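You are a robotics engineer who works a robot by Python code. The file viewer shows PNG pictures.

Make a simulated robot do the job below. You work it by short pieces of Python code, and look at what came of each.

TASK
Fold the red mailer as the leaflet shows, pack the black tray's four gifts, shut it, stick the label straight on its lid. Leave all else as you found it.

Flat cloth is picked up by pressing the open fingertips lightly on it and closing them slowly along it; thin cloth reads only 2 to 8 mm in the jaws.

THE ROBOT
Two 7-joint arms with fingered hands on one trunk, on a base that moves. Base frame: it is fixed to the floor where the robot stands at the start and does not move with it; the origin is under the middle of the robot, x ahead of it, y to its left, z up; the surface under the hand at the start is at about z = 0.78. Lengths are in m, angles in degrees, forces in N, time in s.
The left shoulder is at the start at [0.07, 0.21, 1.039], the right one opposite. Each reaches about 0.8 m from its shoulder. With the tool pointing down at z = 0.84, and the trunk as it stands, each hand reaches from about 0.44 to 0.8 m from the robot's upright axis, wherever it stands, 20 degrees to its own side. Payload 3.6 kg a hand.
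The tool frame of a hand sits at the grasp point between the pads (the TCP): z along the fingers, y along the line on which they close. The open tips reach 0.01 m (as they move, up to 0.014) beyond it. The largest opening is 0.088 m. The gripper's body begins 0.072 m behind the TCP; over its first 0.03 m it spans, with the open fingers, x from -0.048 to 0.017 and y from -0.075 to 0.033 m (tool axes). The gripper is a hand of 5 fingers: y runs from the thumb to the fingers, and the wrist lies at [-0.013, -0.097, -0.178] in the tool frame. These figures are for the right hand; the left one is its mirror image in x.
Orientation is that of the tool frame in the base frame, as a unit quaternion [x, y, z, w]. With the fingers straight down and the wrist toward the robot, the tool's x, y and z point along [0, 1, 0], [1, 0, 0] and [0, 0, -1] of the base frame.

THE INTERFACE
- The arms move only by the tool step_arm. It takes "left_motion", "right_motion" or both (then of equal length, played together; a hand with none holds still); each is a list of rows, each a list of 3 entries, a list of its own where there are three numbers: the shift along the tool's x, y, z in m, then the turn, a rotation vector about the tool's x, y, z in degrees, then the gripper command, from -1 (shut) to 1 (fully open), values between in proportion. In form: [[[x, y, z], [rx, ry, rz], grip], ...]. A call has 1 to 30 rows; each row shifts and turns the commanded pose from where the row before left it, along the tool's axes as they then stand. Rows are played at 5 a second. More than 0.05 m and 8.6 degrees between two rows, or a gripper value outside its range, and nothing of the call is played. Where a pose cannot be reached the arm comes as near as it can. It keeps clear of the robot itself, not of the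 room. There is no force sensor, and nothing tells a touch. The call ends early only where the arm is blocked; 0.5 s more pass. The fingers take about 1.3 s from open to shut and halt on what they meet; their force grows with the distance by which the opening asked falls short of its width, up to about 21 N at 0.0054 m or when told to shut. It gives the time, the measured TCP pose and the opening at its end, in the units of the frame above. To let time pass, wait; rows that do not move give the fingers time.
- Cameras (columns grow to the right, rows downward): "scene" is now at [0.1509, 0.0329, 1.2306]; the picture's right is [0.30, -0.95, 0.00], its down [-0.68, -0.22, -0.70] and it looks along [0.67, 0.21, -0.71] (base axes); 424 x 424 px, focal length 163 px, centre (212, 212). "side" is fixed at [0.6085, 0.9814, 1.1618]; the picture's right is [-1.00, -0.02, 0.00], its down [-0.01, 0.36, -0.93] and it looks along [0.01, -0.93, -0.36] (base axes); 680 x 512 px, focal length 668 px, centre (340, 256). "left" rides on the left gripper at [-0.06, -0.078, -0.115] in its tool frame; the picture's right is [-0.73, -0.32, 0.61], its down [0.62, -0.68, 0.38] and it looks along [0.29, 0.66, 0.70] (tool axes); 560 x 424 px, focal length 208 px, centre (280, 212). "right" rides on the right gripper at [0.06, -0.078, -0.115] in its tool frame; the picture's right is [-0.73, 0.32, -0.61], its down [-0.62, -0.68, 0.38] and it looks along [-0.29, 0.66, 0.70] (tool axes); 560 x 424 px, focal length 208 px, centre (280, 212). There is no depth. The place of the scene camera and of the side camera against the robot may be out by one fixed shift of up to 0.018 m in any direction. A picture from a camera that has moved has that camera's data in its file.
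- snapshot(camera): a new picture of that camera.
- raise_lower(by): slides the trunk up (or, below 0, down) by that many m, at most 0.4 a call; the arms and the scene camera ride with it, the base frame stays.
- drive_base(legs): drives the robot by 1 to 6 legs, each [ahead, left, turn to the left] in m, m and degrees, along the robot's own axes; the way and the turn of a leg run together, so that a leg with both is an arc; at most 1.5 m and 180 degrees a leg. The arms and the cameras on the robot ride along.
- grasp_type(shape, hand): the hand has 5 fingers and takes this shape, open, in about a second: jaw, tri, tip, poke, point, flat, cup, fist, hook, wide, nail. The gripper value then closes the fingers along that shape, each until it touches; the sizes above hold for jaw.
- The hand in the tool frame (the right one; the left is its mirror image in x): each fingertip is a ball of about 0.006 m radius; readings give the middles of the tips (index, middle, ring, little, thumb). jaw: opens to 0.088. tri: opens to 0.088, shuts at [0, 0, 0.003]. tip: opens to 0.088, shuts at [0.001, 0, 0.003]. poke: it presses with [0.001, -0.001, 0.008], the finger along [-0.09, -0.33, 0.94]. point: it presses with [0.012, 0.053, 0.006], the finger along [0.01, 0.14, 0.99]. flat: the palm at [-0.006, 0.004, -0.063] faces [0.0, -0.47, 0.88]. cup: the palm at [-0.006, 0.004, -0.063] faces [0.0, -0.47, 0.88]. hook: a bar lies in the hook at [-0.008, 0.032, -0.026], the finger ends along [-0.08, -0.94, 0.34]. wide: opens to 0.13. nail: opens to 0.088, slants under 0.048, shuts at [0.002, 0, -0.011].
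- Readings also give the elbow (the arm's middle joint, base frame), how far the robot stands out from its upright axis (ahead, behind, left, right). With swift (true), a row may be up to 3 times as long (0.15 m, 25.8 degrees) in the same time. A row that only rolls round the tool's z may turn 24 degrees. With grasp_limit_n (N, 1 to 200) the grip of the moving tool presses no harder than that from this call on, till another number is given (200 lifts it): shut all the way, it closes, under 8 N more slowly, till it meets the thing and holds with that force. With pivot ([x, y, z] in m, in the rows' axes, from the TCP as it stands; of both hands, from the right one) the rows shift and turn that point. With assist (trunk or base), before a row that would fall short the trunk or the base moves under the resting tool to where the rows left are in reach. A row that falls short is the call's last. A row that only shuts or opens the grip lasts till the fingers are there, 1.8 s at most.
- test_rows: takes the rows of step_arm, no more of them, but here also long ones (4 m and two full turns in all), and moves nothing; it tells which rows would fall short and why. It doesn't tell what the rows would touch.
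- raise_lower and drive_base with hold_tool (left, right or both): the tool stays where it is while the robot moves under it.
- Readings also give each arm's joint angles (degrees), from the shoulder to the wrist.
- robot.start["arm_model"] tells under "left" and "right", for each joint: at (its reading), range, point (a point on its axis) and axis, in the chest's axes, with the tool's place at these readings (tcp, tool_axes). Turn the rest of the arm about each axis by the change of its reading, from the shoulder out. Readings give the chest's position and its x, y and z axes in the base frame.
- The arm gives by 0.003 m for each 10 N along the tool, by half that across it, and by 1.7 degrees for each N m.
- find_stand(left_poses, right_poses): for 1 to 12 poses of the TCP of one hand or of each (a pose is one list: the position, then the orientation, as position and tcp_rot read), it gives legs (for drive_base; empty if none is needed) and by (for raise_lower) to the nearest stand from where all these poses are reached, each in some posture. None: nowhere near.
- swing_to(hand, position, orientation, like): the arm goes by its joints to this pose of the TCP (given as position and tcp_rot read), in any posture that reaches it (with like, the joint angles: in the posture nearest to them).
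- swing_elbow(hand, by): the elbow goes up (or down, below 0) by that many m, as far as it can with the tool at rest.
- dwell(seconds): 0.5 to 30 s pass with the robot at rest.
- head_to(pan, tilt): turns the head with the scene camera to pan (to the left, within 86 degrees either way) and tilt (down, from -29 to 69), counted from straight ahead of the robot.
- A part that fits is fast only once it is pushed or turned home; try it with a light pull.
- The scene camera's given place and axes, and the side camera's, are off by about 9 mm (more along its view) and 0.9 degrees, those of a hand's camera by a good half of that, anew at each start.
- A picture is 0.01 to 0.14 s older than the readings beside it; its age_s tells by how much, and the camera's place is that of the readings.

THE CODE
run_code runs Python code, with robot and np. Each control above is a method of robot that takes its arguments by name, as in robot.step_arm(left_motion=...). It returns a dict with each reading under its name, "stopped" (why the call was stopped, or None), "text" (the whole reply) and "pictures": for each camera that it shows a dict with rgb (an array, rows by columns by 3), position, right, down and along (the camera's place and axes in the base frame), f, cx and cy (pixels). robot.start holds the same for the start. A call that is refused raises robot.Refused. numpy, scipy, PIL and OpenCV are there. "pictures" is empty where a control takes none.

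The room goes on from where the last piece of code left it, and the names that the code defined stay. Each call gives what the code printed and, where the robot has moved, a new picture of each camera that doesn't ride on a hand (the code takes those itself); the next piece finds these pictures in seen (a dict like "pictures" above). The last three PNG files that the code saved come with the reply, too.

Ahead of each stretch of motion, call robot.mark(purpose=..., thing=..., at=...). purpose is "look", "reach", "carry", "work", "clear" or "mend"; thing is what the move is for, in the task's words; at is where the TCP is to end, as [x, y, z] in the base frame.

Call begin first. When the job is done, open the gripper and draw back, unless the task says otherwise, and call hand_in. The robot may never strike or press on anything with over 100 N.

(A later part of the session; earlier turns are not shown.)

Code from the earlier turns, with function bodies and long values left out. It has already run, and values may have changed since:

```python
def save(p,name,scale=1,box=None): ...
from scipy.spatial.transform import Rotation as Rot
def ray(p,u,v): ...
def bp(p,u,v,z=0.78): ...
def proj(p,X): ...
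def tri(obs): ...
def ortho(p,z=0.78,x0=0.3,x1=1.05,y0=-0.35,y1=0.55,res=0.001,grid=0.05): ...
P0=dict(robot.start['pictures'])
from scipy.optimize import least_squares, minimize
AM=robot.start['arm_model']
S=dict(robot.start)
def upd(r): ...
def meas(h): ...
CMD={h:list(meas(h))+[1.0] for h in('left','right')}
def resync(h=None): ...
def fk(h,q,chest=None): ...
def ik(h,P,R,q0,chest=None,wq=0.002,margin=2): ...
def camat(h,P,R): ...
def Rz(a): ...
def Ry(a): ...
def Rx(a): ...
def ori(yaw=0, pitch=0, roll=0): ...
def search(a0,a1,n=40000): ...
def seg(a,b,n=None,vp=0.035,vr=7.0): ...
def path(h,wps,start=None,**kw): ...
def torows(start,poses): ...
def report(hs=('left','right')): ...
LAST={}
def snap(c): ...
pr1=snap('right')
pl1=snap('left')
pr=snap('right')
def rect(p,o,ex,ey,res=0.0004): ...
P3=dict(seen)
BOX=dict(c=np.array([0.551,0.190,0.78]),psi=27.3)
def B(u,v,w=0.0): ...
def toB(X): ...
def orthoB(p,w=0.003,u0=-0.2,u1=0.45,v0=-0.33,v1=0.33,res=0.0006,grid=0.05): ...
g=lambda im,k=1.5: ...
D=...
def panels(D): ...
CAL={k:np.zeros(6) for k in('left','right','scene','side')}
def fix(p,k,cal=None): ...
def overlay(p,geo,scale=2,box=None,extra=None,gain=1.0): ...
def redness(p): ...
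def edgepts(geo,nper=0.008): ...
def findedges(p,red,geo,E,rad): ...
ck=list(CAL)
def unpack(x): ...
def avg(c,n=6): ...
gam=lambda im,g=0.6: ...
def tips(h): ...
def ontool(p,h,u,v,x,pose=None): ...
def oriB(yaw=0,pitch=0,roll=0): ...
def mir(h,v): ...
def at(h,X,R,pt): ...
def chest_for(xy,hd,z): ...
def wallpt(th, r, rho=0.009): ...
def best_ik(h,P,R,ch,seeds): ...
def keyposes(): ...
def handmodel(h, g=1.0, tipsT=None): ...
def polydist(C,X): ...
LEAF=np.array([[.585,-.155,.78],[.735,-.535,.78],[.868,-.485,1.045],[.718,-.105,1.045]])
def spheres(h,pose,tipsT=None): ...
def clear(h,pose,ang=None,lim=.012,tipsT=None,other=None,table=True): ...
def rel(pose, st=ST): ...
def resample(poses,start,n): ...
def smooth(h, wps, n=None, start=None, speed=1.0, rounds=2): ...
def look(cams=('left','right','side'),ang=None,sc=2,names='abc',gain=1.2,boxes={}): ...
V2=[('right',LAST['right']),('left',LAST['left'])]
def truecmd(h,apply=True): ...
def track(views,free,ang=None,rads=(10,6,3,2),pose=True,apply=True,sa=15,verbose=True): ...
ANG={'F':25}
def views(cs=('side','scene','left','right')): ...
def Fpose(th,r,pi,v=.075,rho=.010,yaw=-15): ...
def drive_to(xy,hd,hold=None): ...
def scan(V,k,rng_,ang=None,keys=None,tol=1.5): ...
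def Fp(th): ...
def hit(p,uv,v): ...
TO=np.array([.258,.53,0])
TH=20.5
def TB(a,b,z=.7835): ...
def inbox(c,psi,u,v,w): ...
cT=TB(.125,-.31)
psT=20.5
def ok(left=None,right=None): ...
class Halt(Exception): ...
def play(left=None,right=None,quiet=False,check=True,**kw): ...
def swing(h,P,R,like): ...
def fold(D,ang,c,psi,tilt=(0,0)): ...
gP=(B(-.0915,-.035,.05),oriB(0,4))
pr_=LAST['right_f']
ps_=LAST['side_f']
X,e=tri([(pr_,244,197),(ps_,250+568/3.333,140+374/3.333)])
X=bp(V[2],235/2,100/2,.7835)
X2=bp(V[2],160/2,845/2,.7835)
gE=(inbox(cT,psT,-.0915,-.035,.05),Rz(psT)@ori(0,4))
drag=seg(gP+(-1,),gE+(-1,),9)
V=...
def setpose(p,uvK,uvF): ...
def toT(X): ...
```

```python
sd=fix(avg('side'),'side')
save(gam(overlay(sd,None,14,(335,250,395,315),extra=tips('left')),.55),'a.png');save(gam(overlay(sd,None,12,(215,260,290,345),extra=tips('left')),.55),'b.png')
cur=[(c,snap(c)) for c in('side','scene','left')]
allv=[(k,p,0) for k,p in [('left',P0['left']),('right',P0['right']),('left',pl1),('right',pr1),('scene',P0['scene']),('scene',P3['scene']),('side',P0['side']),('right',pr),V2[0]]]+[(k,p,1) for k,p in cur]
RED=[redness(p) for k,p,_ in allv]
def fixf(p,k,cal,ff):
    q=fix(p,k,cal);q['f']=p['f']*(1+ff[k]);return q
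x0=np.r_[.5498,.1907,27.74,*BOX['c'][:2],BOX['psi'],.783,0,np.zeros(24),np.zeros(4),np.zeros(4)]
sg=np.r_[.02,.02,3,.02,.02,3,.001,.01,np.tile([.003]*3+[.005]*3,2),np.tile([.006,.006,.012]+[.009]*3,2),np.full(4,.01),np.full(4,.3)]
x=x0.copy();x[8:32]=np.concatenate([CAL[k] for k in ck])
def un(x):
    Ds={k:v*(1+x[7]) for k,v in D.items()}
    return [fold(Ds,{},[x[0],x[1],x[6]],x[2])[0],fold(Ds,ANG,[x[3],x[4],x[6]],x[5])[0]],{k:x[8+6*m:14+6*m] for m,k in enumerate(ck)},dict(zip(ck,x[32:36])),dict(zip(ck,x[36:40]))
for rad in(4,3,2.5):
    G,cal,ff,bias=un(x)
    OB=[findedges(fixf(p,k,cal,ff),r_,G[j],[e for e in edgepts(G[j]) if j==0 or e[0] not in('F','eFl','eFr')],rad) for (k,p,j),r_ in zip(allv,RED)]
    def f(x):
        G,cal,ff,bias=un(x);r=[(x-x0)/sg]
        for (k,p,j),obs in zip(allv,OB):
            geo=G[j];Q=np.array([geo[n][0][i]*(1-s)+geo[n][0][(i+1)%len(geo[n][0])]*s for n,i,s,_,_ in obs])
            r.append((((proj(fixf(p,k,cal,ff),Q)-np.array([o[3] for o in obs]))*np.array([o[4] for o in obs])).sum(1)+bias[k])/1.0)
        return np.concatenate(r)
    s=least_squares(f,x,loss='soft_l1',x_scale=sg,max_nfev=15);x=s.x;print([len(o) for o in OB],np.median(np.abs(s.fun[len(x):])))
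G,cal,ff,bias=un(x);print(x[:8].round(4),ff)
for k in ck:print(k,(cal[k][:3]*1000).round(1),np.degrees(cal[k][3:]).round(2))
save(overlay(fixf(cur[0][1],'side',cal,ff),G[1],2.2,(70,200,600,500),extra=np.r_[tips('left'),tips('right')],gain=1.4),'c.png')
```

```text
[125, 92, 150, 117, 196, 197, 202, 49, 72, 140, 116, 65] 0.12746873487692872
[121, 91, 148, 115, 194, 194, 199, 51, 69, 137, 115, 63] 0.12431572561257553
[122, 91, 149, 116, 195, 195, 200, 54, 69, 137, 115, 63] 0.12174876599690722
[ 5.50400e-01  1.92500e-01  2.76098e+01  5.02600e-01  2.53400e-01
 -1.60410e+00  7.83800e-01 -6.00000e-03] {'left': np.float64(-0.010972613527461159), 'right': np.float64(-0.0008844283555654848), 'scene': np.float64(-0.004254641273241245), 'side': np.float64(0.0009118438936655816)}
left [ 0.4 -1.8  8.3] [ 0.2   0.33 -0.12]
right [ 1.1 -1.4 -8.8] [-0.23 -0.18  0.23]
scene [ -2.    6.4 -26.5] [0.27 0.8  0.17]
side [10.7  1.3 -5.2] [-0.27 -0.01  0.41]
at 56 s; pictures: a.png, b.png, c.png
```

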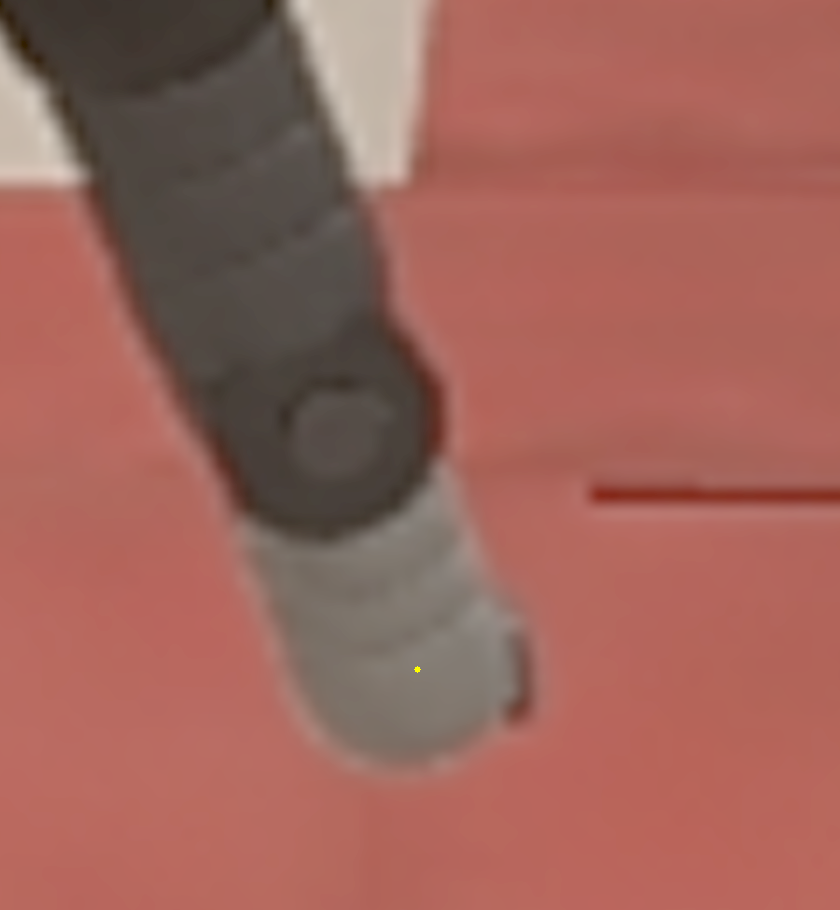

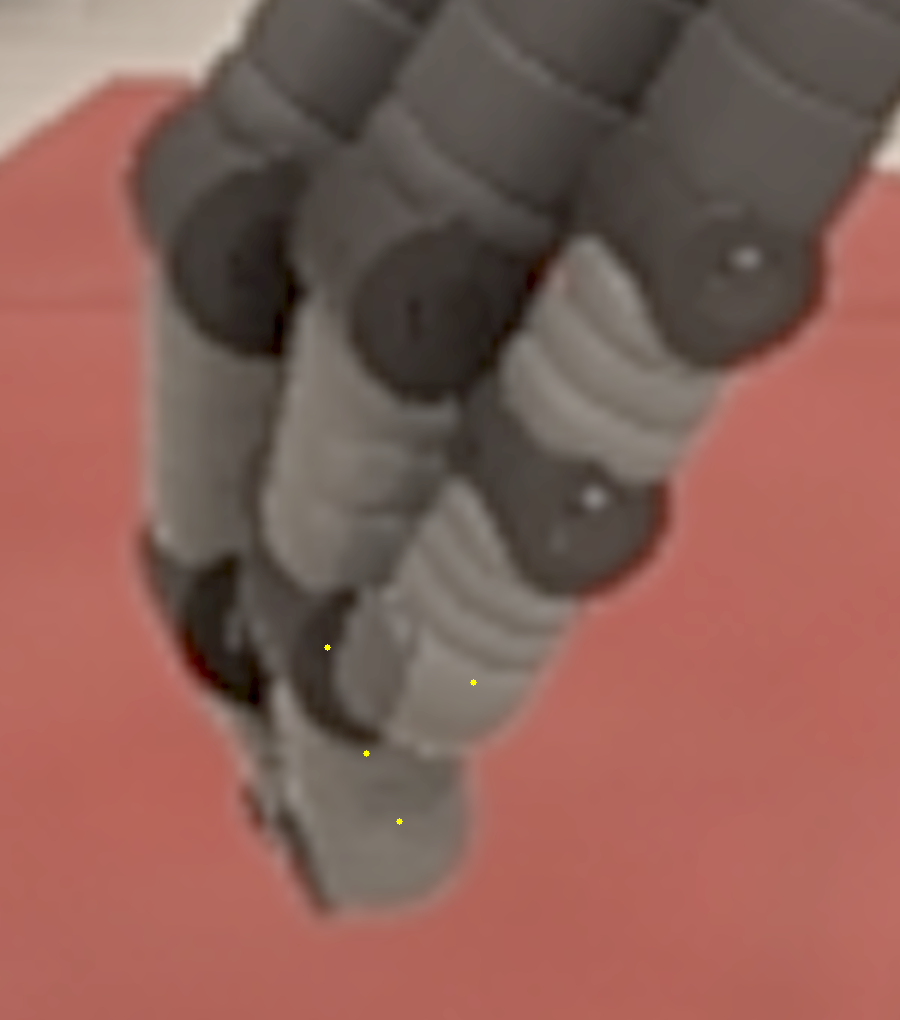

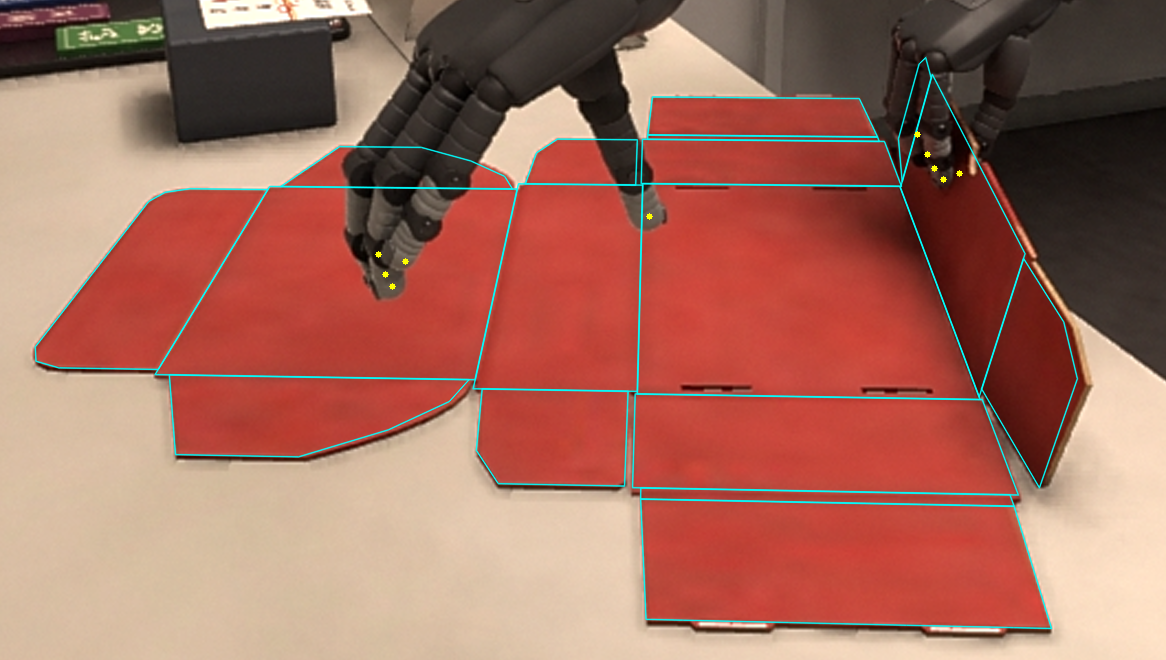

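```python
CAL.update(cal);FF=dict(ff)
_fix=fix
def fix(p,k,cal=None):
    q=_fix(p,k,cal);q['f']=p['f']*(1+FF[k]);return q
def fixf(p,k,cal,ff):
    q=_fix(p,k,cal);q['f']=p['f']*(1+ff[k]);return q
for k in D: D[k]*=0.995
BOX['c']=np.array([x[3],x[4],.7835]);BOX['psi']=x[5]
def margin(h,q):
    r=np.array(AM[h]['range']);return np.minimum(q-r[:,0],r[:,1]-q)
def ikm(h,P,R,ch,q0):
    # posture with the most room to the joint limits near q0
    r=np.array(AM[h]['range'],float)
    def f(q):
        p,T,_=fk(h,q,ch);m=np.minimum(q-r[:,0],r[:,1]-q)
        return np.r_[(p-P)*1000,np.degrees(Rot.from_matrix(T@R.T).as_rotvec())*2,np.maximum(25-m,0)*.03,(q-q0)*.002]
    s=least_squares(f,np.clip(q0,r[:,0]+1,r[:,1]-1),bounds=(r[:,0],r[:,1]),max_nfev=80)
    return s.x,np.linalg.norm(s.fun[:6])
cN=BOX['c']+Rz(BOX['psi'])@[-.065,0,0];psN=BOX['psi']
FI=np.array([.008,.085,-.018])
def kp(u,v,w,yaw,pi): R=Rz(psN)@ori(yaw,pi);return ('right',at('right',inbox(cN,psN,u,v,w),R,FI),R)
KP=dict(P0=kp(.115,-.215,.006,95,15),P1=kp(.125,-.10,.006,95,15),P3=kp(.08,-.095,.06,110,5),P4=kp(.043,-.095,.047,110,0),
  lev=('left',inbox(cN,psN,-.055,-.09,0),Rz(psN)@ori(-25,0)),hold=('left',inbox(cN,psN,-.045,0,.005),Rz(psN)@ori(-25,5)),
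  S0=('right',inbox(cN,psN,-.03,-.22,.03),Rz(psN)@ori(60,70)),S2=('right',inbox(cN,psN,0,-.12,.04),Rz(psN)@ori(90,0)))
for (sx,sy,hd,z) in((.077,.003,28,1.16),(.04,.03,28,1.16),(.08,-.03,38,1.16),(.05,-.04,38,1.16),(.06,-.06,45,1.16)):
    ch=chest_for((sx,sy),hd,z);print('stand',sx,sy,hd,toT([sx,sy,0]))
    for n,(h,P,R) in KP.items():
        q,e=ikm(h,P,R,ch,np.array(S[h+'_joint angles']) if h=='left' else np.array([80,30,-100,90,-120,50,-120.]));pts=fk(h,q,ch)[2]
        print('  ',n,round(e,1),q.round(),margin(h,q).min().round(),'leaf',polydist(np.linspace(pts[3],pts[5],8),LEAF).min().round(3))
```

```text
stand 0.077 0.003 28 [-0.354 -0.43 ]
   P0 0.0 [  91.   64. -147.   99. -157.  -24. -143.] 0.0 leaf 0.067
   P1 0.0 [  86.   48. -137.   93. -146.  -16. -143.] 10.0 leaf 0.08
   P3 23.1 [ 106.   45. -147.  112. -118.    1. -172.] 0.0 leaf 0.151
   P4 14.0 [ 106.   42. -147.  116. -115.    7. -172.] 0.0 leaf 0.177
   lev 0.0 [  61.   38. -102.  125.   25.  -53.   50.] 19.0 leaf 0.497
   hold 0.0 [  63.   52. -101.  121.   32.  -35.   38.] 23.0 leaf 0.571
   S0 22.8 [ -36.   38.  -23.  111. -164.  -43. -172.] 0.0 leaf 0.257
   S2 0.0 [  79.   46. -111.  126. -138.   40. -140.] 18.0 leaf 0.205
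stand 0.04 0.03 28 [-0.379 -0.392]
   P0 0.0 [  91.   64. -147.   89. -162.  -32. -137.] 0.0 leaf 0.067
   P1 0.0 [  88.   48. -141.   86. -150.  -24. -137.] 6.0 leaf 0.085
   P3 22.5 [ 102.   49. -147.   97. -164.  -24. -129.] 0.0 leaf 0.115
   P4 25.0 [ 106.   48. -147.  115. -120.    8. -172.] 0.0 leaf 0.196
   lev 0.0 [  62.   29. -101.  118.   28.  -54.   51.] 26.0 leaf 0.497
   hold 0.0 [  64.   43. -100.  116.   34.  -38.   39.] 28.0 leaf 0.571
   S0 11.1 [ -36.   39.  -18.  109. -164.  -45. -172.] 0.0 leaf 0.268
   S2 0.0 [  87.   50. -120.  124. -132.   31. -147.] 20.0 leaf 0.235
stand 0.08 -0.03 38 [-0.363 -0.462]
   P0 0.0 [  87.   77. -142.  105. -159.  -19. -144.] 5.0 leaf 0.067
   P1 0.0 [  80.   61. -130.   99. -144.  -10. -148.] 17.0 leaf 0.076
   P3 18.9 [ 106.   57. -147.  116. -119.    6. -172.] 0.0 leaf 0.142
   P4 9.2 [ 106.   53. -147.  119. -115.   11. -172.] 0.0 leaf 0.163
   lev 0.0 [  65.   32. -104.  118.   35.  -46.   39.] 26.0 leaf 0.497
   hold 0.0 [  70.   42. -106.  112.   48.  -29.   23.] 32.0 leaf 0.571
   S0 29.5 [ -43.   31.  -16.  112. -164.  -44. -172.] 0.0 leaf 0.251
   S2 0.0 [  57.   54.  -88.  129. -141.   51. -146.] 15.0 leaf 0.182
stand 0.05 -0.04 38 [-0.394 -0.461]
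   P0 0.0 [  89.   73. -143.   98. -158.  -22. -141.] 4.0 leaf 0.067
   P1 0.0 [  84.   56. -135.   92. -145.  -15. -142.] 12.0 leaf 0.08
   P3 24.3 [ 106.   54. -147.  111. -117.    3. -172.] 0.0 leaf 0.151
   P4 15.2 [ 107.   51. -147.  115. -114.    9. -172.] 0.0 leaf 0.177
   lev 0.0 [  67.   29. -103.  112.   41.  -43.   35.] 32.0 leaf 0.497
   hold 0.0 [  72.   38. -105.  105.   56.  -28.   17.] 39.0 leaf 0.571
   S0 23.8 [ -39.   31.  -15.  111. -164.  -42. -172.] 0.0 leaf 0.255
   S2 0.0 [  78.   53. -110.  124. -138.   39. -139.] 20.0 leaf 0.205
stand 0.06 -0.06 45 [-0.392 -0.483]
   P0 0.0 [  79.   84. -133.  103. -161.  -19. -141.] 3.0 leaf 0.067
   P1 0.0 [  79.   66. -129.   98. -143.  -11. -148.] 18.0 leaf 0.077
   P3 21.0 [ 107.   64. -147.  115. -119.    7. -172.] 0.0 leaf 0.144
   P4 11.3 [ 107.   60. -147.  118. -115.   13. -172.] 0.0 leaf 0.165
   lev 0.0 [  69.   24. -105.  107.   48.  -40.   27.] 37.0 leaf 0.497
   hold 0.0 [  70.   32. -102.   98.   69.  -29.    0.] 45.0 leaf 0.571
   S0 28.9 [ -44.   26.  -11.  112. -164.  -43. -172.] 0.0 leaf 0.251
   S2 0.0 [  60.   60.  -90.  128. -140.   48. -142.] 16.0 leaf 0.186
at 56 s; pictures: none, as the robot has not moved
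```

```python
for (sx,sy,hd,z) in((.077,.003,28,1.16),(.08,-.03,38,1.16),(.05,.03,22,1.16)):
    ch=chest_for((sx,sy),hd,z);print('stand',sx,sy,hd,toT([sx,sy,0]))
    for n,(h,P,R) in KP.items():
        if h=='left':continue
        q,e=ikm(h,P,R,ch,np.array([55,55,-70,100,70,-45,-20.]));pts=fk(h,q,ch)[2]
        print('  ',n,round(e,1),q.round(),margin(h,q).min().round(),'leaf',polydist(np.linspace(pts[3],pts[5],8),LEAF).min().round(3),pts[3].round(2))
```

```text
stand 0.077 0.003 28 [-0.354 -0.43 ]
   P0 0.0 [ 21.  71. -57.  99. 127. -32. -84.] 37.0 leaf 0.067 [ 0.42 -0.37  1.05]
   P1 0.0 [ 33.  54. -62.  94. 103. -32. -59.] 49.0 leaf 0.079 [ 0.45 -0.3   1.  ]
   P3 0.0 [ 48.  55. -67. 102.  95. -51. -49.] 30.0 leaf 0.119 [ 0.48 -0.29  1.03]
   P4 0.0 [ 50.  55. -73. 110.  85. -50. -36.] 31.0 leaf 0.15 [ 0.49 -0.29  1.04]
   S0 0.0 [-19.  52. -53. 112.  49.  56. -32.] 25.0 leaf 0.278 [ 0.3  -0.38  0.96]
   S2 0.0 [ 47.  47. -76. 126.  46. -56.  17.] 18.0 leaf 0.205 [ 0.49 -0.25  1.01]
stand 0.08 -0.03 38 [-0.363 -0.462]
   P0 0.0 [ -8.  76. -33. 105. 133. -24. -88.] 31.0 leaf 0.067 [ 0.45 -0.38  1.07]
   P1 0.0 [ 27.  63. -60.  99. 103. -23. -54.] 45.0 leaf 0.075 [ 0.49 -0.31  1.02]
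   P3 0.0 [ 45.  65. -67. 108.  95. -43. -43.] 36.0 leaf 0.114 [ 0.52 -0.29  1.06]
   P4 0.0 [ 48.  65. -73. 116.  82. -44. -28.] 28.0 leaf 0.143 [ 0.52 -0.29  1.06]
   S0 0.0 [-29.  47. -44. 113.  49.  59. -37.] 22.0 leaf 0.278 [ 0.32 -0.38  0.95]
   S2 0.0 [ 44.  53. -73. 129.  40. -56.  26.] 15.0 leaf 0.184 [ 0.52 -0.24  1.02]
stand 0.05 0.03 22 [-0.37  -0.395]
   P0 0.0 [ 29.  62. -57.  88. 123. -43. -84.] 38.0 leaf 0.067 [ 0.38 -0.35  1.02]
   P1 0.0 [ 39.  47. -62.  83. 108. -41. -68.] 40.0 leaf 0.085 [ 0.41 -0.27  0.99]
   P3 0.0 [ 53.  48. -69.  93. 101. -56. -58.] 25.0 leaf 0.125 [ 0.44 -0.27  1.03]
   P4 0.0 [ 52.  49. -71. 102.  90. -56. -46.] 25.0 leaf 0.16 [ 0.44 -0.27  1.03]
   S0 0.0 [ -7.  56. -62. 109.  51.  56. -26.] 25.0 leaf 0.278 [ 0.27 -0.37  0.97]
   S2 0.0 [ 48.  45. -73. 121.  54. -55.   5.] 23.0 leaf 0.232 [ 0.43 -0.25  1.01]
at 56 s; pictures: none, as the robot has not moved
```

```python
x_,y_,h_=S['robot x, y, heading'];pin=meas('right')[0];relp=Rz(-h_)@(pin-[x_,y_,0])
tgt=pin+Rz(BOX['psi'])@[-.065,0.004,0];st=tgt-Rz(28)@relp;print(st)
robot.mark(purpose='carry',thing='red mailer',at=tgt.tolist())
r=drive_to(st[:2],28)
BOX['c']=BOX['c']+Rz(BOX['psi'])@[-.065,0,0]
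V=views(('side','scene','left'));track(V,[],rads=(12,7,3,2));print(toT(BOX['c']),toT(B(-.066,-.105)))
look(('side','scene'),ang=ANG)
```

```text
[0.07691247 0.00657032 0.        ]
None [0.0799, 0.0093, 28.1] [0.0801, 0.0096, 1.159]
left pos [0.4873 0.5639 0.9343] err mm [ 0.4 -0.   0.8] deg [0. 0. 0.] open 0.0877 q [ 84.  55. -90.  90.  58. -60.  52.]
right pos [0.345  0.2259 0.8339] err mm [-0.4  1.5  0.1] deg [0. 0. 0.] open 0.0 q [ 100.   -9. -128.  123. -137.   81.  -39.]
fit [0.4555 0.259 ] -7.7 {} [11, 20, 1] res 1.28
[ 0.09  -0.323] [-0.018 -0.384]
at 58 s; pictures: scene, side, a.png, b.png
```

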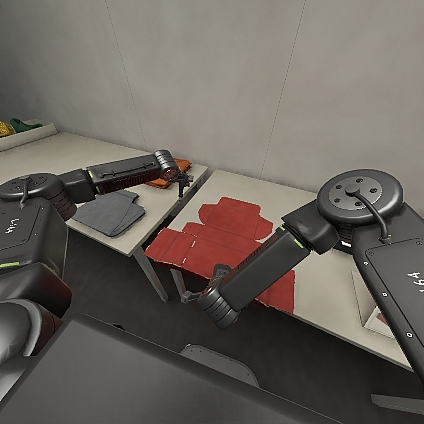

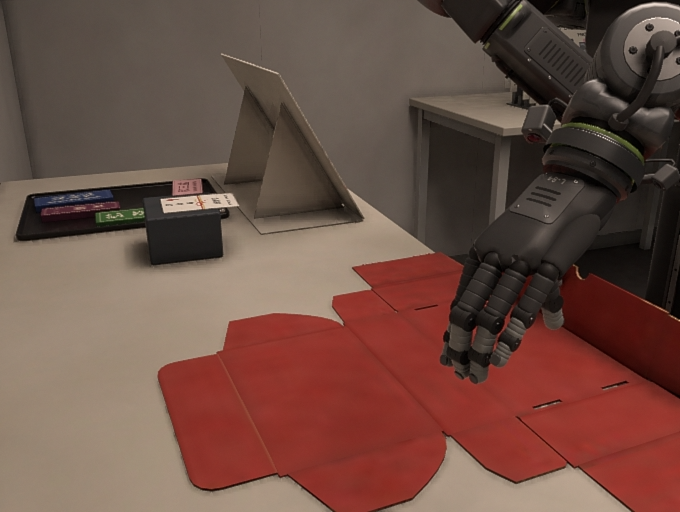

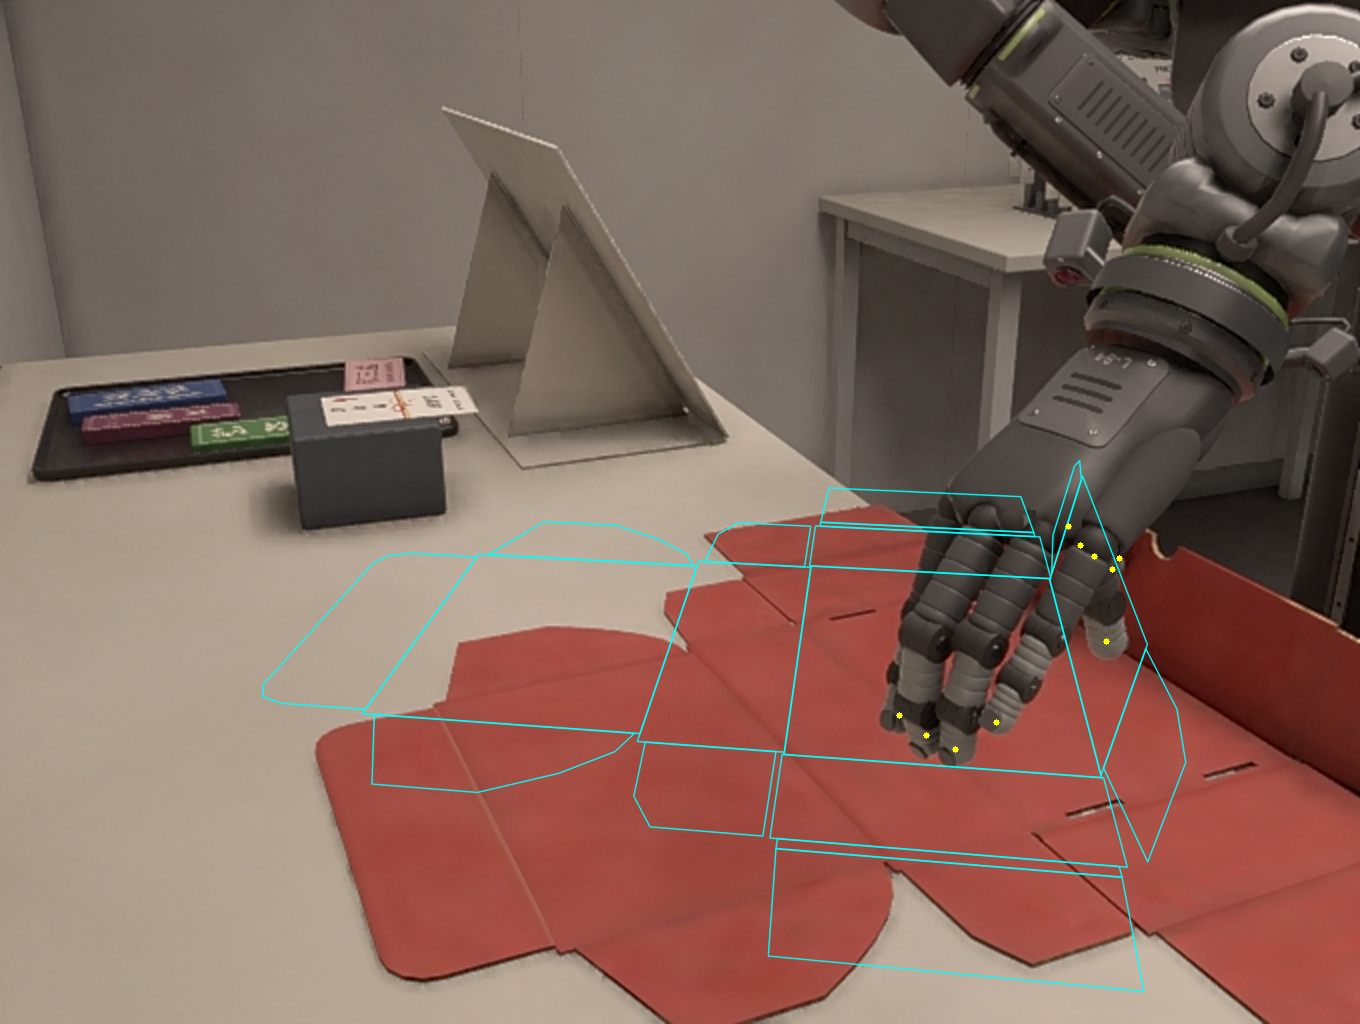

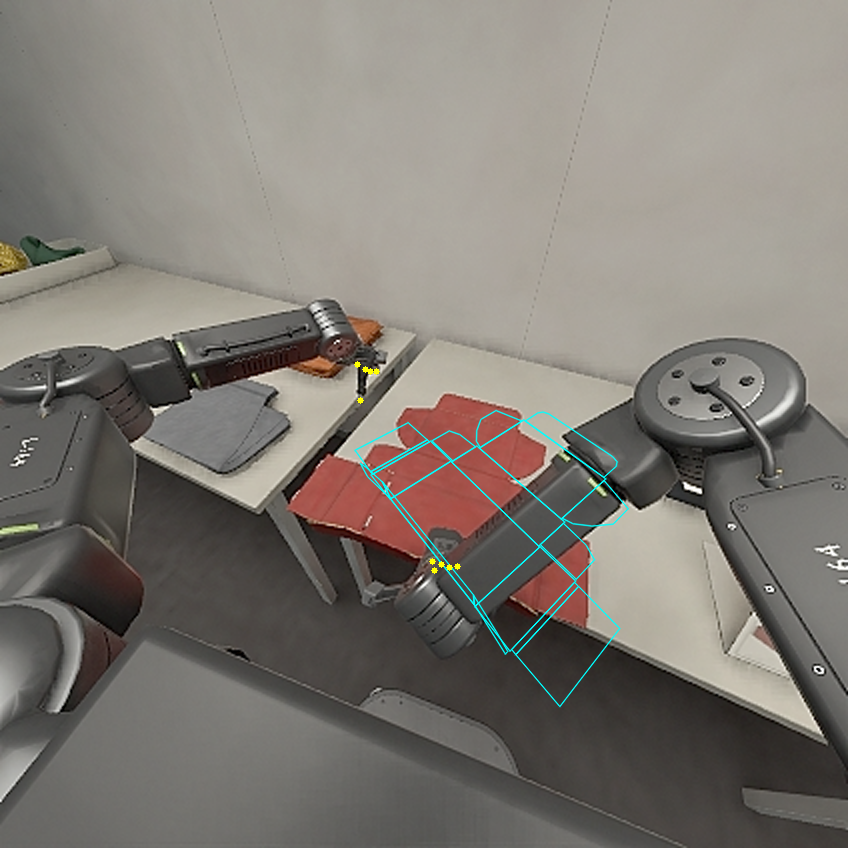

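```python
A_=bp(V[0],793/2,624/2,.7835);B_=bp(V[0],1034/2,833/2,.7835);d=B_-A_;psi=np.degrees(np.arctan2(d[1],d[0]))-90;BOX['psi']=psi;BOX['c']=(A_+B_)/2-Rz(psi)@[.083,0,0]
track(V,[],rads=(8,5,3,2));track(V,['F','eFl','Sl','Sr'],rads=(4,2))
print(toT(BOX['c']),[toT(B(*x)) for x in((-.082,-.126),(-.082,.126),(-.076,-.286),(-.076,.286),(.076,.286),(.12,.2),(.12,-.2))]);print(S['right_fingertips'],toB(meas('right')[0]))
look(('side','left','scene'),ang=ANG,boxes={'scene':(120,160,340,340)})
```

```text
fit [0.4107 0.2955] 23.6 {} [134, 133, 69] res 0.21
fit [0.4107 0.2954] 23.6 {'F': (79.5, 13), 'eFl': (-2.9, 7), 'Sl': (-0.0, 0), 'Sr': (-0.0, 0)} [134, 133, 69] res 0.21
[ 0.061 -0.273] [array([-0.014, -0.403]), array([-0.028, -0.152]), array([ 0.001, -0.563]), array([-0.03 ,  0.008]), array([0.121, 0.017]), array([ 0.17 , -0.067]), array([ 0.192, -0.466])]
[[0.0062, 0.0044, 0.0043], [-0.0094, 0.0024, 0.0019], [-0.0232, -0.0004, -0.0003], [-0.0346, 0.0002, -0.0094], [0.0002, -0.0086, 0.0016]] [-0.08807883 -0.03740641  0.0504    ]
at 58 s; pictures: a.png, b.png, c.png
```

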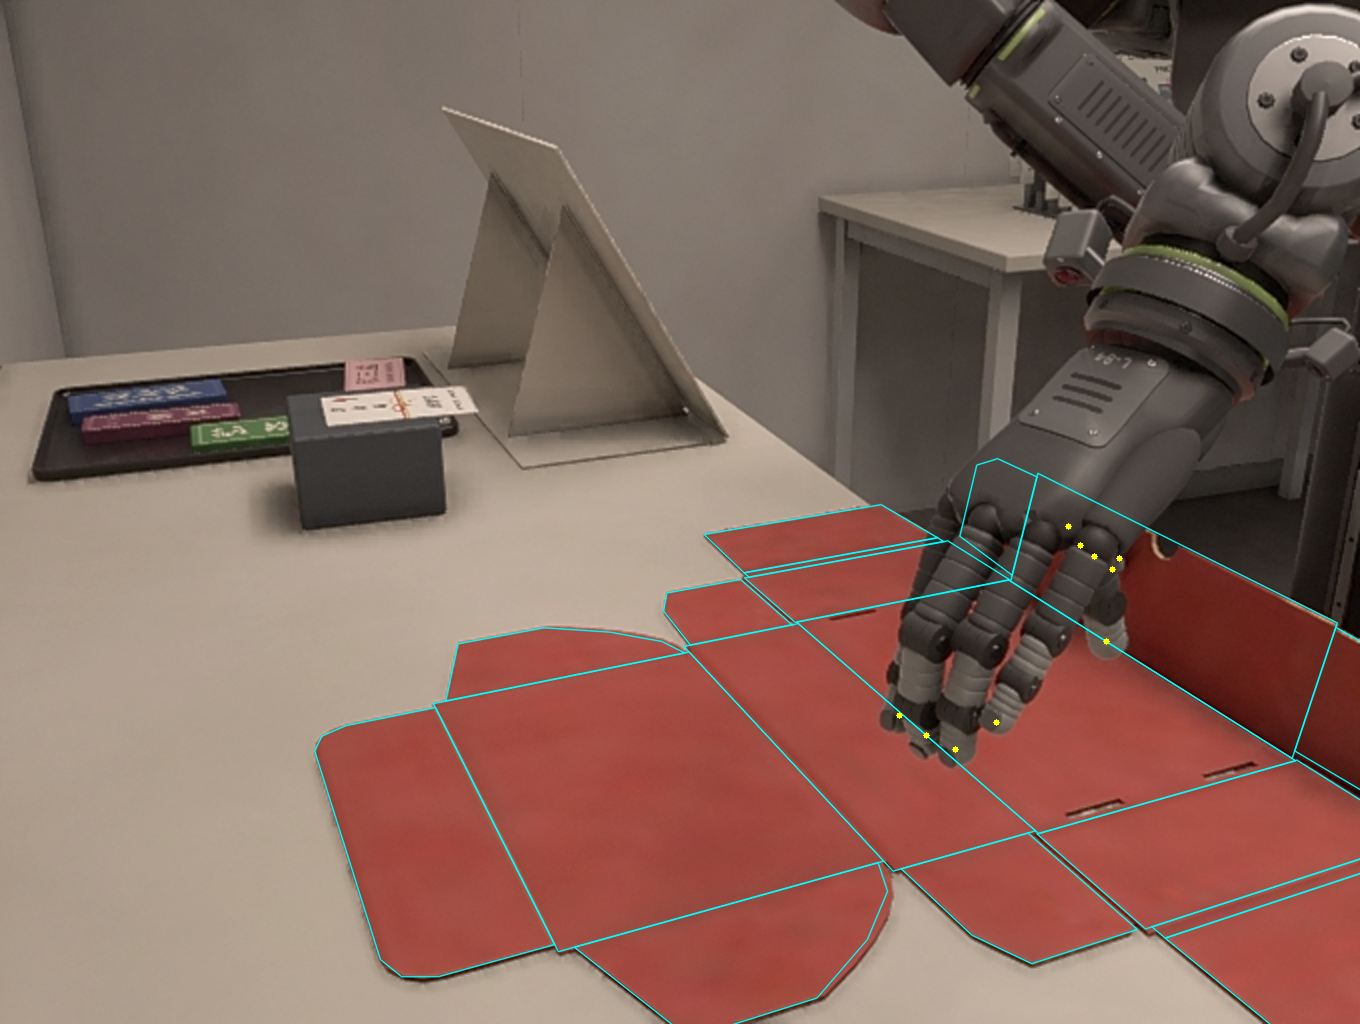

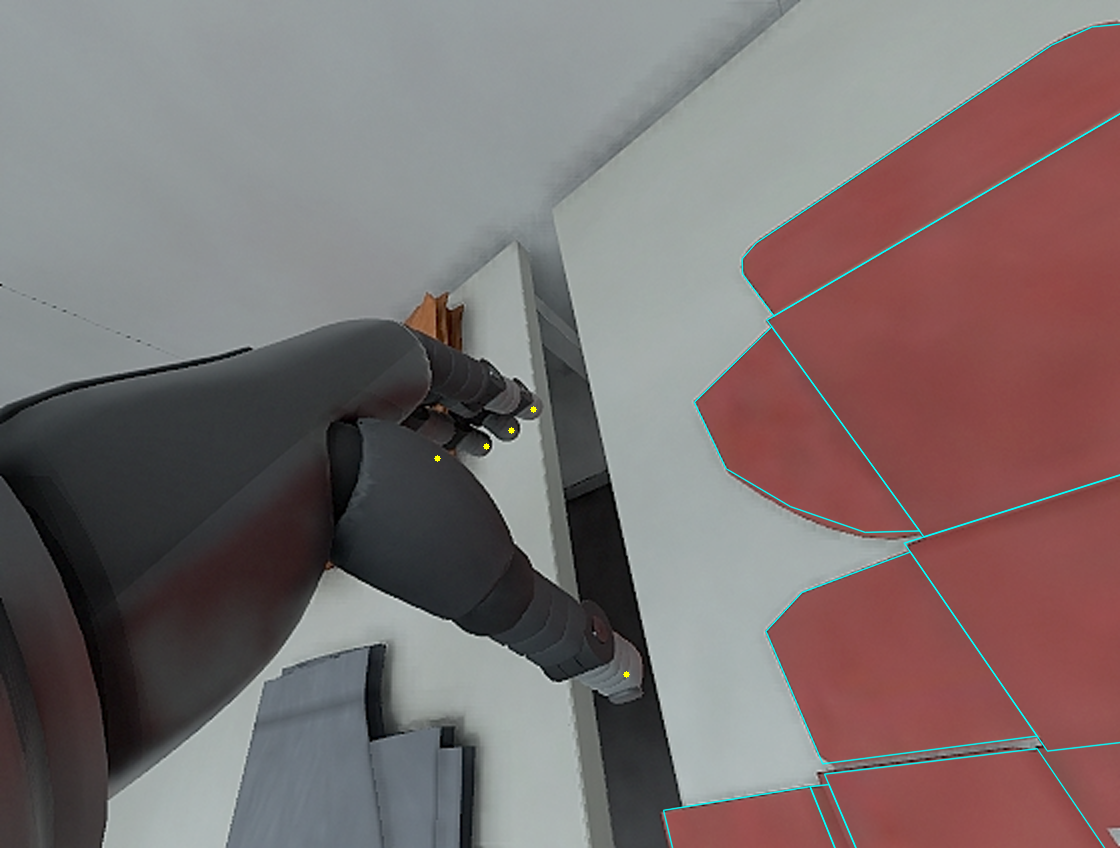

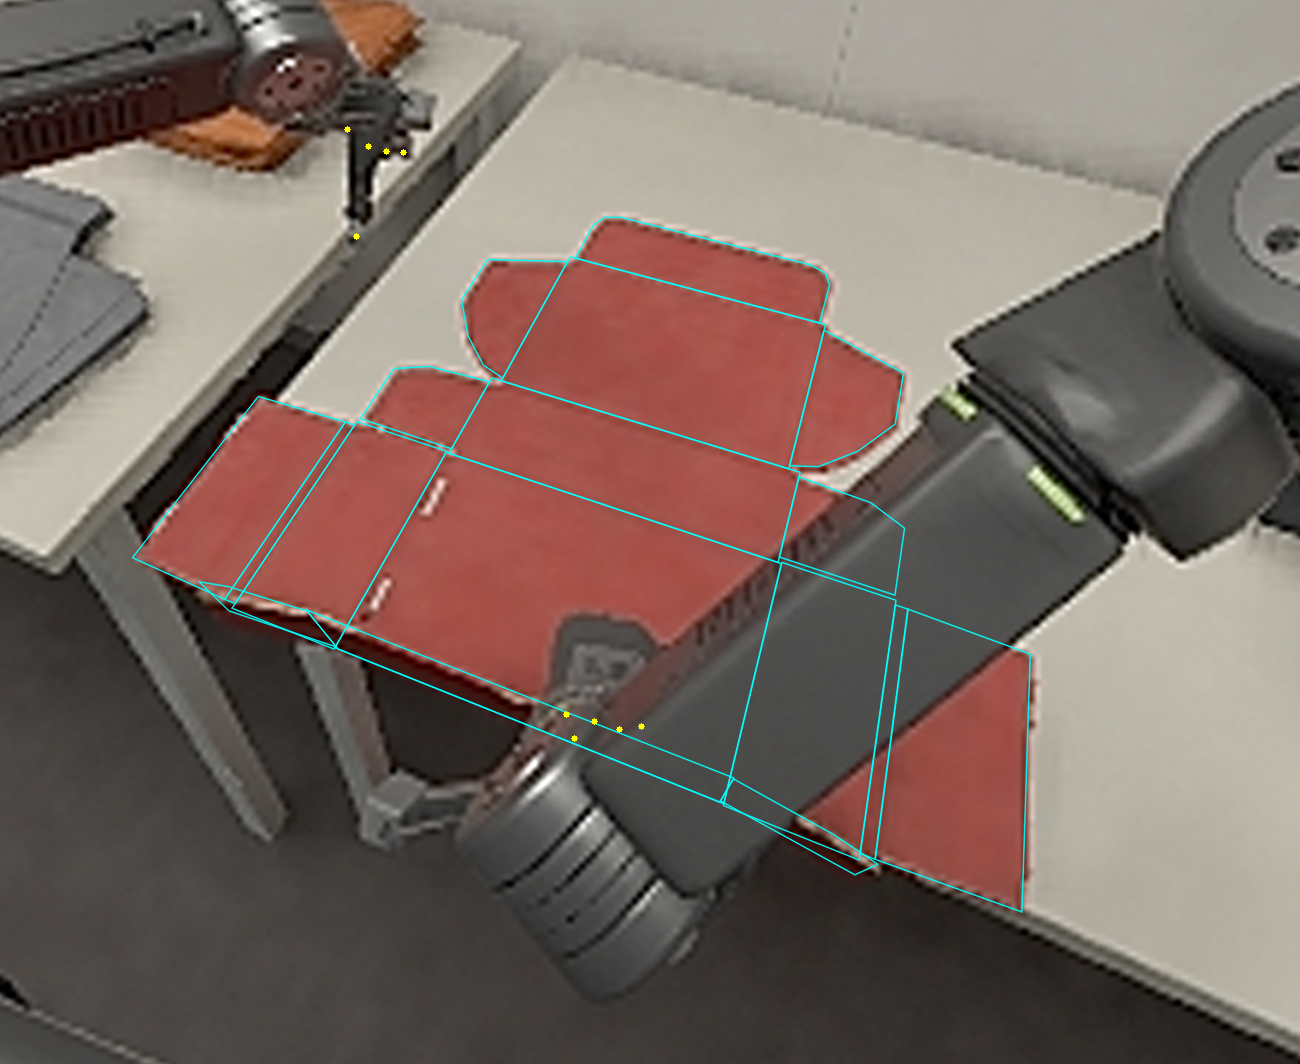

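```python
def shape(h,s):
    r=upd(robot.grasp_type(shape=s,hand=h));CMD[h][2]=1.0;print(r['stopped'],S[h+'_fingertips'],S[h+'_opening']);return r
robot.mark(purpose='reach',thing='red mailer: back wall',at=B(.12,.13,.06).tolist())
r=shape('left','flat')
FLAT=np.array([mir('left',t) for t in S['left_fingertips']]);FI=FLAT[0]
cN=BOX['c'].copy();psN=BOX['psi'];cM=cN+Rz(TH)@[.075,-.06,0]
def kp(c,u,v,w,yaw,pi): R=Rz(psN)@ori(yaw,pi);return ('left',at('left',inbox(c,psN,u,v,w),R,FI),R)
KP=dict(P0=kp(cN,.115,.215,.006,-90,10),P1=kp(cN,.125,.10,.006,-95,10),P2=kp(cM,.125,.10,.016,-95,10),P3=kp(cM,.08,.095,.06,-108,5),P4=kp(cM,.043,.095,.047,-108,0),
  lev=('right',)+meas('right'),hold=('right',inbox(cM,psN,-.045,0,.005),Rz(psN)@ori(25,5)),S2=('left',inbox(cM,psN,0,.12,.04),Rz(psN)@ori(-90,0)))
for (u0,v0,rh) in((-.418,-.13,4.5),(-.40,.0,-10),(-.38,.06,-15),(-.39,.13,-18)):
    st=B(u0,v0);ch=chest_for(st,psN+rh,1.16);print('stand',u0,v0,rh,st.round(3),toT(st),toT(st+Rz(psN+rh)@[.21,.23,0]))
    for n,(h,P,R) in KP.items():
        q,e=ikm(h,P,R,ch,np.array([55,55,-70,100,70,-45,-20.]) if h=='left' else np.array(S['right_joint angles']));pts=fk(h,q,ch)[2]
        print('  ',n,round(e,1),q.round(),margin(h,q).min().round(),pts[3].round(2))
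look(('side','left'),ang=None,boxes={'side':(380,60,680,420)})
```

```text
None [[-0.0094, 0.0789, -0.0203], [0.0091, 0.086, -0.0128], [0.027, 0.0772, -0.0142], [0.0453, 0.0622, -0.0282], [-0.0412, 0.0433, -0.0383]] 0.0
stand -0.418 -0.13 4.5 [0.08  0.009 0.784] [-0.349 -0.426] [-0.172 -0.17 ]
   P0 25.1 [  65.   32.  -95.   11.  144.  -81. -127.] 0.0 [0.2  0.46 1.04]
   P1 11.2 [  68.   21. -115.   12.  162.  -81. -124.] 0.0 [0.24 0.43 1.04]
   P2 31.8 [  67.   14.  -79.   11.  126.  -71. -115.] 9.0 [0.27 0.4  1.05]
   P3 16.9 [  78.   13. -127.   16.  164.  -81. -121.] 0.0 [0.28 0.4  1.08]
   P4 0.0 [  78.   20. -110.   30.  142.  -80. -114.] 1.0 [0.26 0.43 1.09]
   lev 0.0 [ 105.  -14. -132.  123. -134.   75.  -34.] 6.0 [0.45 0.07 1.22]
   hold 0.0 [  87.   13. -127.  109. -157.   60.  -71.] 7.0 [ 0.53 -0.04  1.13]
   S2 0.0 [ 71.  45. -90.  84. 113. -57. -69.] 24.0 [0.15 0.5  1.08]
stand -0.4 0.0 -10 [0.044 0.135 0.784] [-0.338 -0.295] [-0.102 -0.092]
   P0 0.0 [  53.   62.  -83.   60.  141.  -64. -108.] 17.0 [0.14 0.64 1.06]
   P1 0.0 [ 58.  52. -86.  66. 134. -57. -98.] 24.0 [0.18 0.61 1.05]
   P2 0.0 [  66.   31.  -91.   38.  140.  -65. -101.] 16.0 [0.27 0.55 1.05]
   P3 0.0 [  78.   37. -105.   55.  141.  -65.  -99.] 16.0 [0.27 0.57 1.1 ]
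   P4 0.0 [  79.   43. -106.   73.  131.  -58.  -88.] 23.0 [0.25 0.6  1.11]
   lev 0.0 [ 104.   -3. -138.  136. -153.   75.  -40.] 6.0 [0.44 0.05 1.21]
   hold 0.0 [  67.   30. -105.  114. -161.   56. -107.] 3.0 [ 0.44 -0.12  1.04]
   S2 0.0 [ 52.  52. -70. 104.  89. -54. -40.] 27.0 [0.18 0.61 1.04]
stand -0.38 0.06 -15 [0.039 0.198 0.784] [-0.322 -0.234] [-0.069 -0.052]
   P0 0.0 [ 32.  69. -60.  79. 131. -55. -97.] 26.0 [0.12 0.7  1.06]
   P1 0.0 [ 40.  56. -62.  81. 116. -54. -83.] 27.0 [0.17 0.67 1.02]
   P2 0.0 [ 56.  40. -75.  59. 122. -57. -86.] 24.0 [0.26 0.62 1.03]
   P3 0.0 [ 75.  43. -99.  70. 132. -57. -87.] 24.0 [0.28 0.64 1.09]
   P4 0.0 [ 68.  48. -89.  83. 114. -57. -72.] 24.0 [0.25 0.65 1.08]
   lev 0.0 [  96.   13. -137.  141. -164.   78.  -56.] 0.0 [ 0.44 -0.01  1.17]
   hold 0.0 [  59.   38.  -96.  117. -159.   52. -121.] 5.0 [ 0.38 -0.13  1.02]
   S2 0.0 [ 53.  52. -73. 110.  79. -50. -25.] 31.0 [0.21 0.66 1.04]
stand -0.39 0.13 -18 [0.001 0.258 0.784] [-0.336 -0.165] [-0.074  0.004]
   P0 0.0 [ 29.  66. -55.  85. 122. -50. -86.] 31.0 [0.11 0.75 1.04]
   P1 0.0 [ 41.  51. -62.  81. 110. -50. -74.] 31.0 [0.18 0.71 1.01]
   P2 0.0 [ 54.  34. -67.  56. 113. -56. -79.] 25.0 [0.26 0.64 1.01]
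   P3 0.0 [ 71.  38. -92.  66. 125. -57. -80.] 24.0 [0.28 0.66 1.08]
   P4 0.0 [ 66.  42. -84.  80. 109. -56. -65.] 25.0 [0.26 0.68 1.06]
   lev 3.2 [  55.   48.  -94.  141. -164.   73. -111.] 0.0 [ 0.29 -0.14  1.03]
   hold 0.0 [  54.   44.  -86.  112. -148.   45. -140.] 16.0 [ 0.3  -0.12  1.02]
   S2 0.0 [ 55.  44. -74. 105.  74. -51. -18.] 30.0 [0.23 0.68 1.03]
at 58 s; pictures: scene, side, a.png, b.png
```

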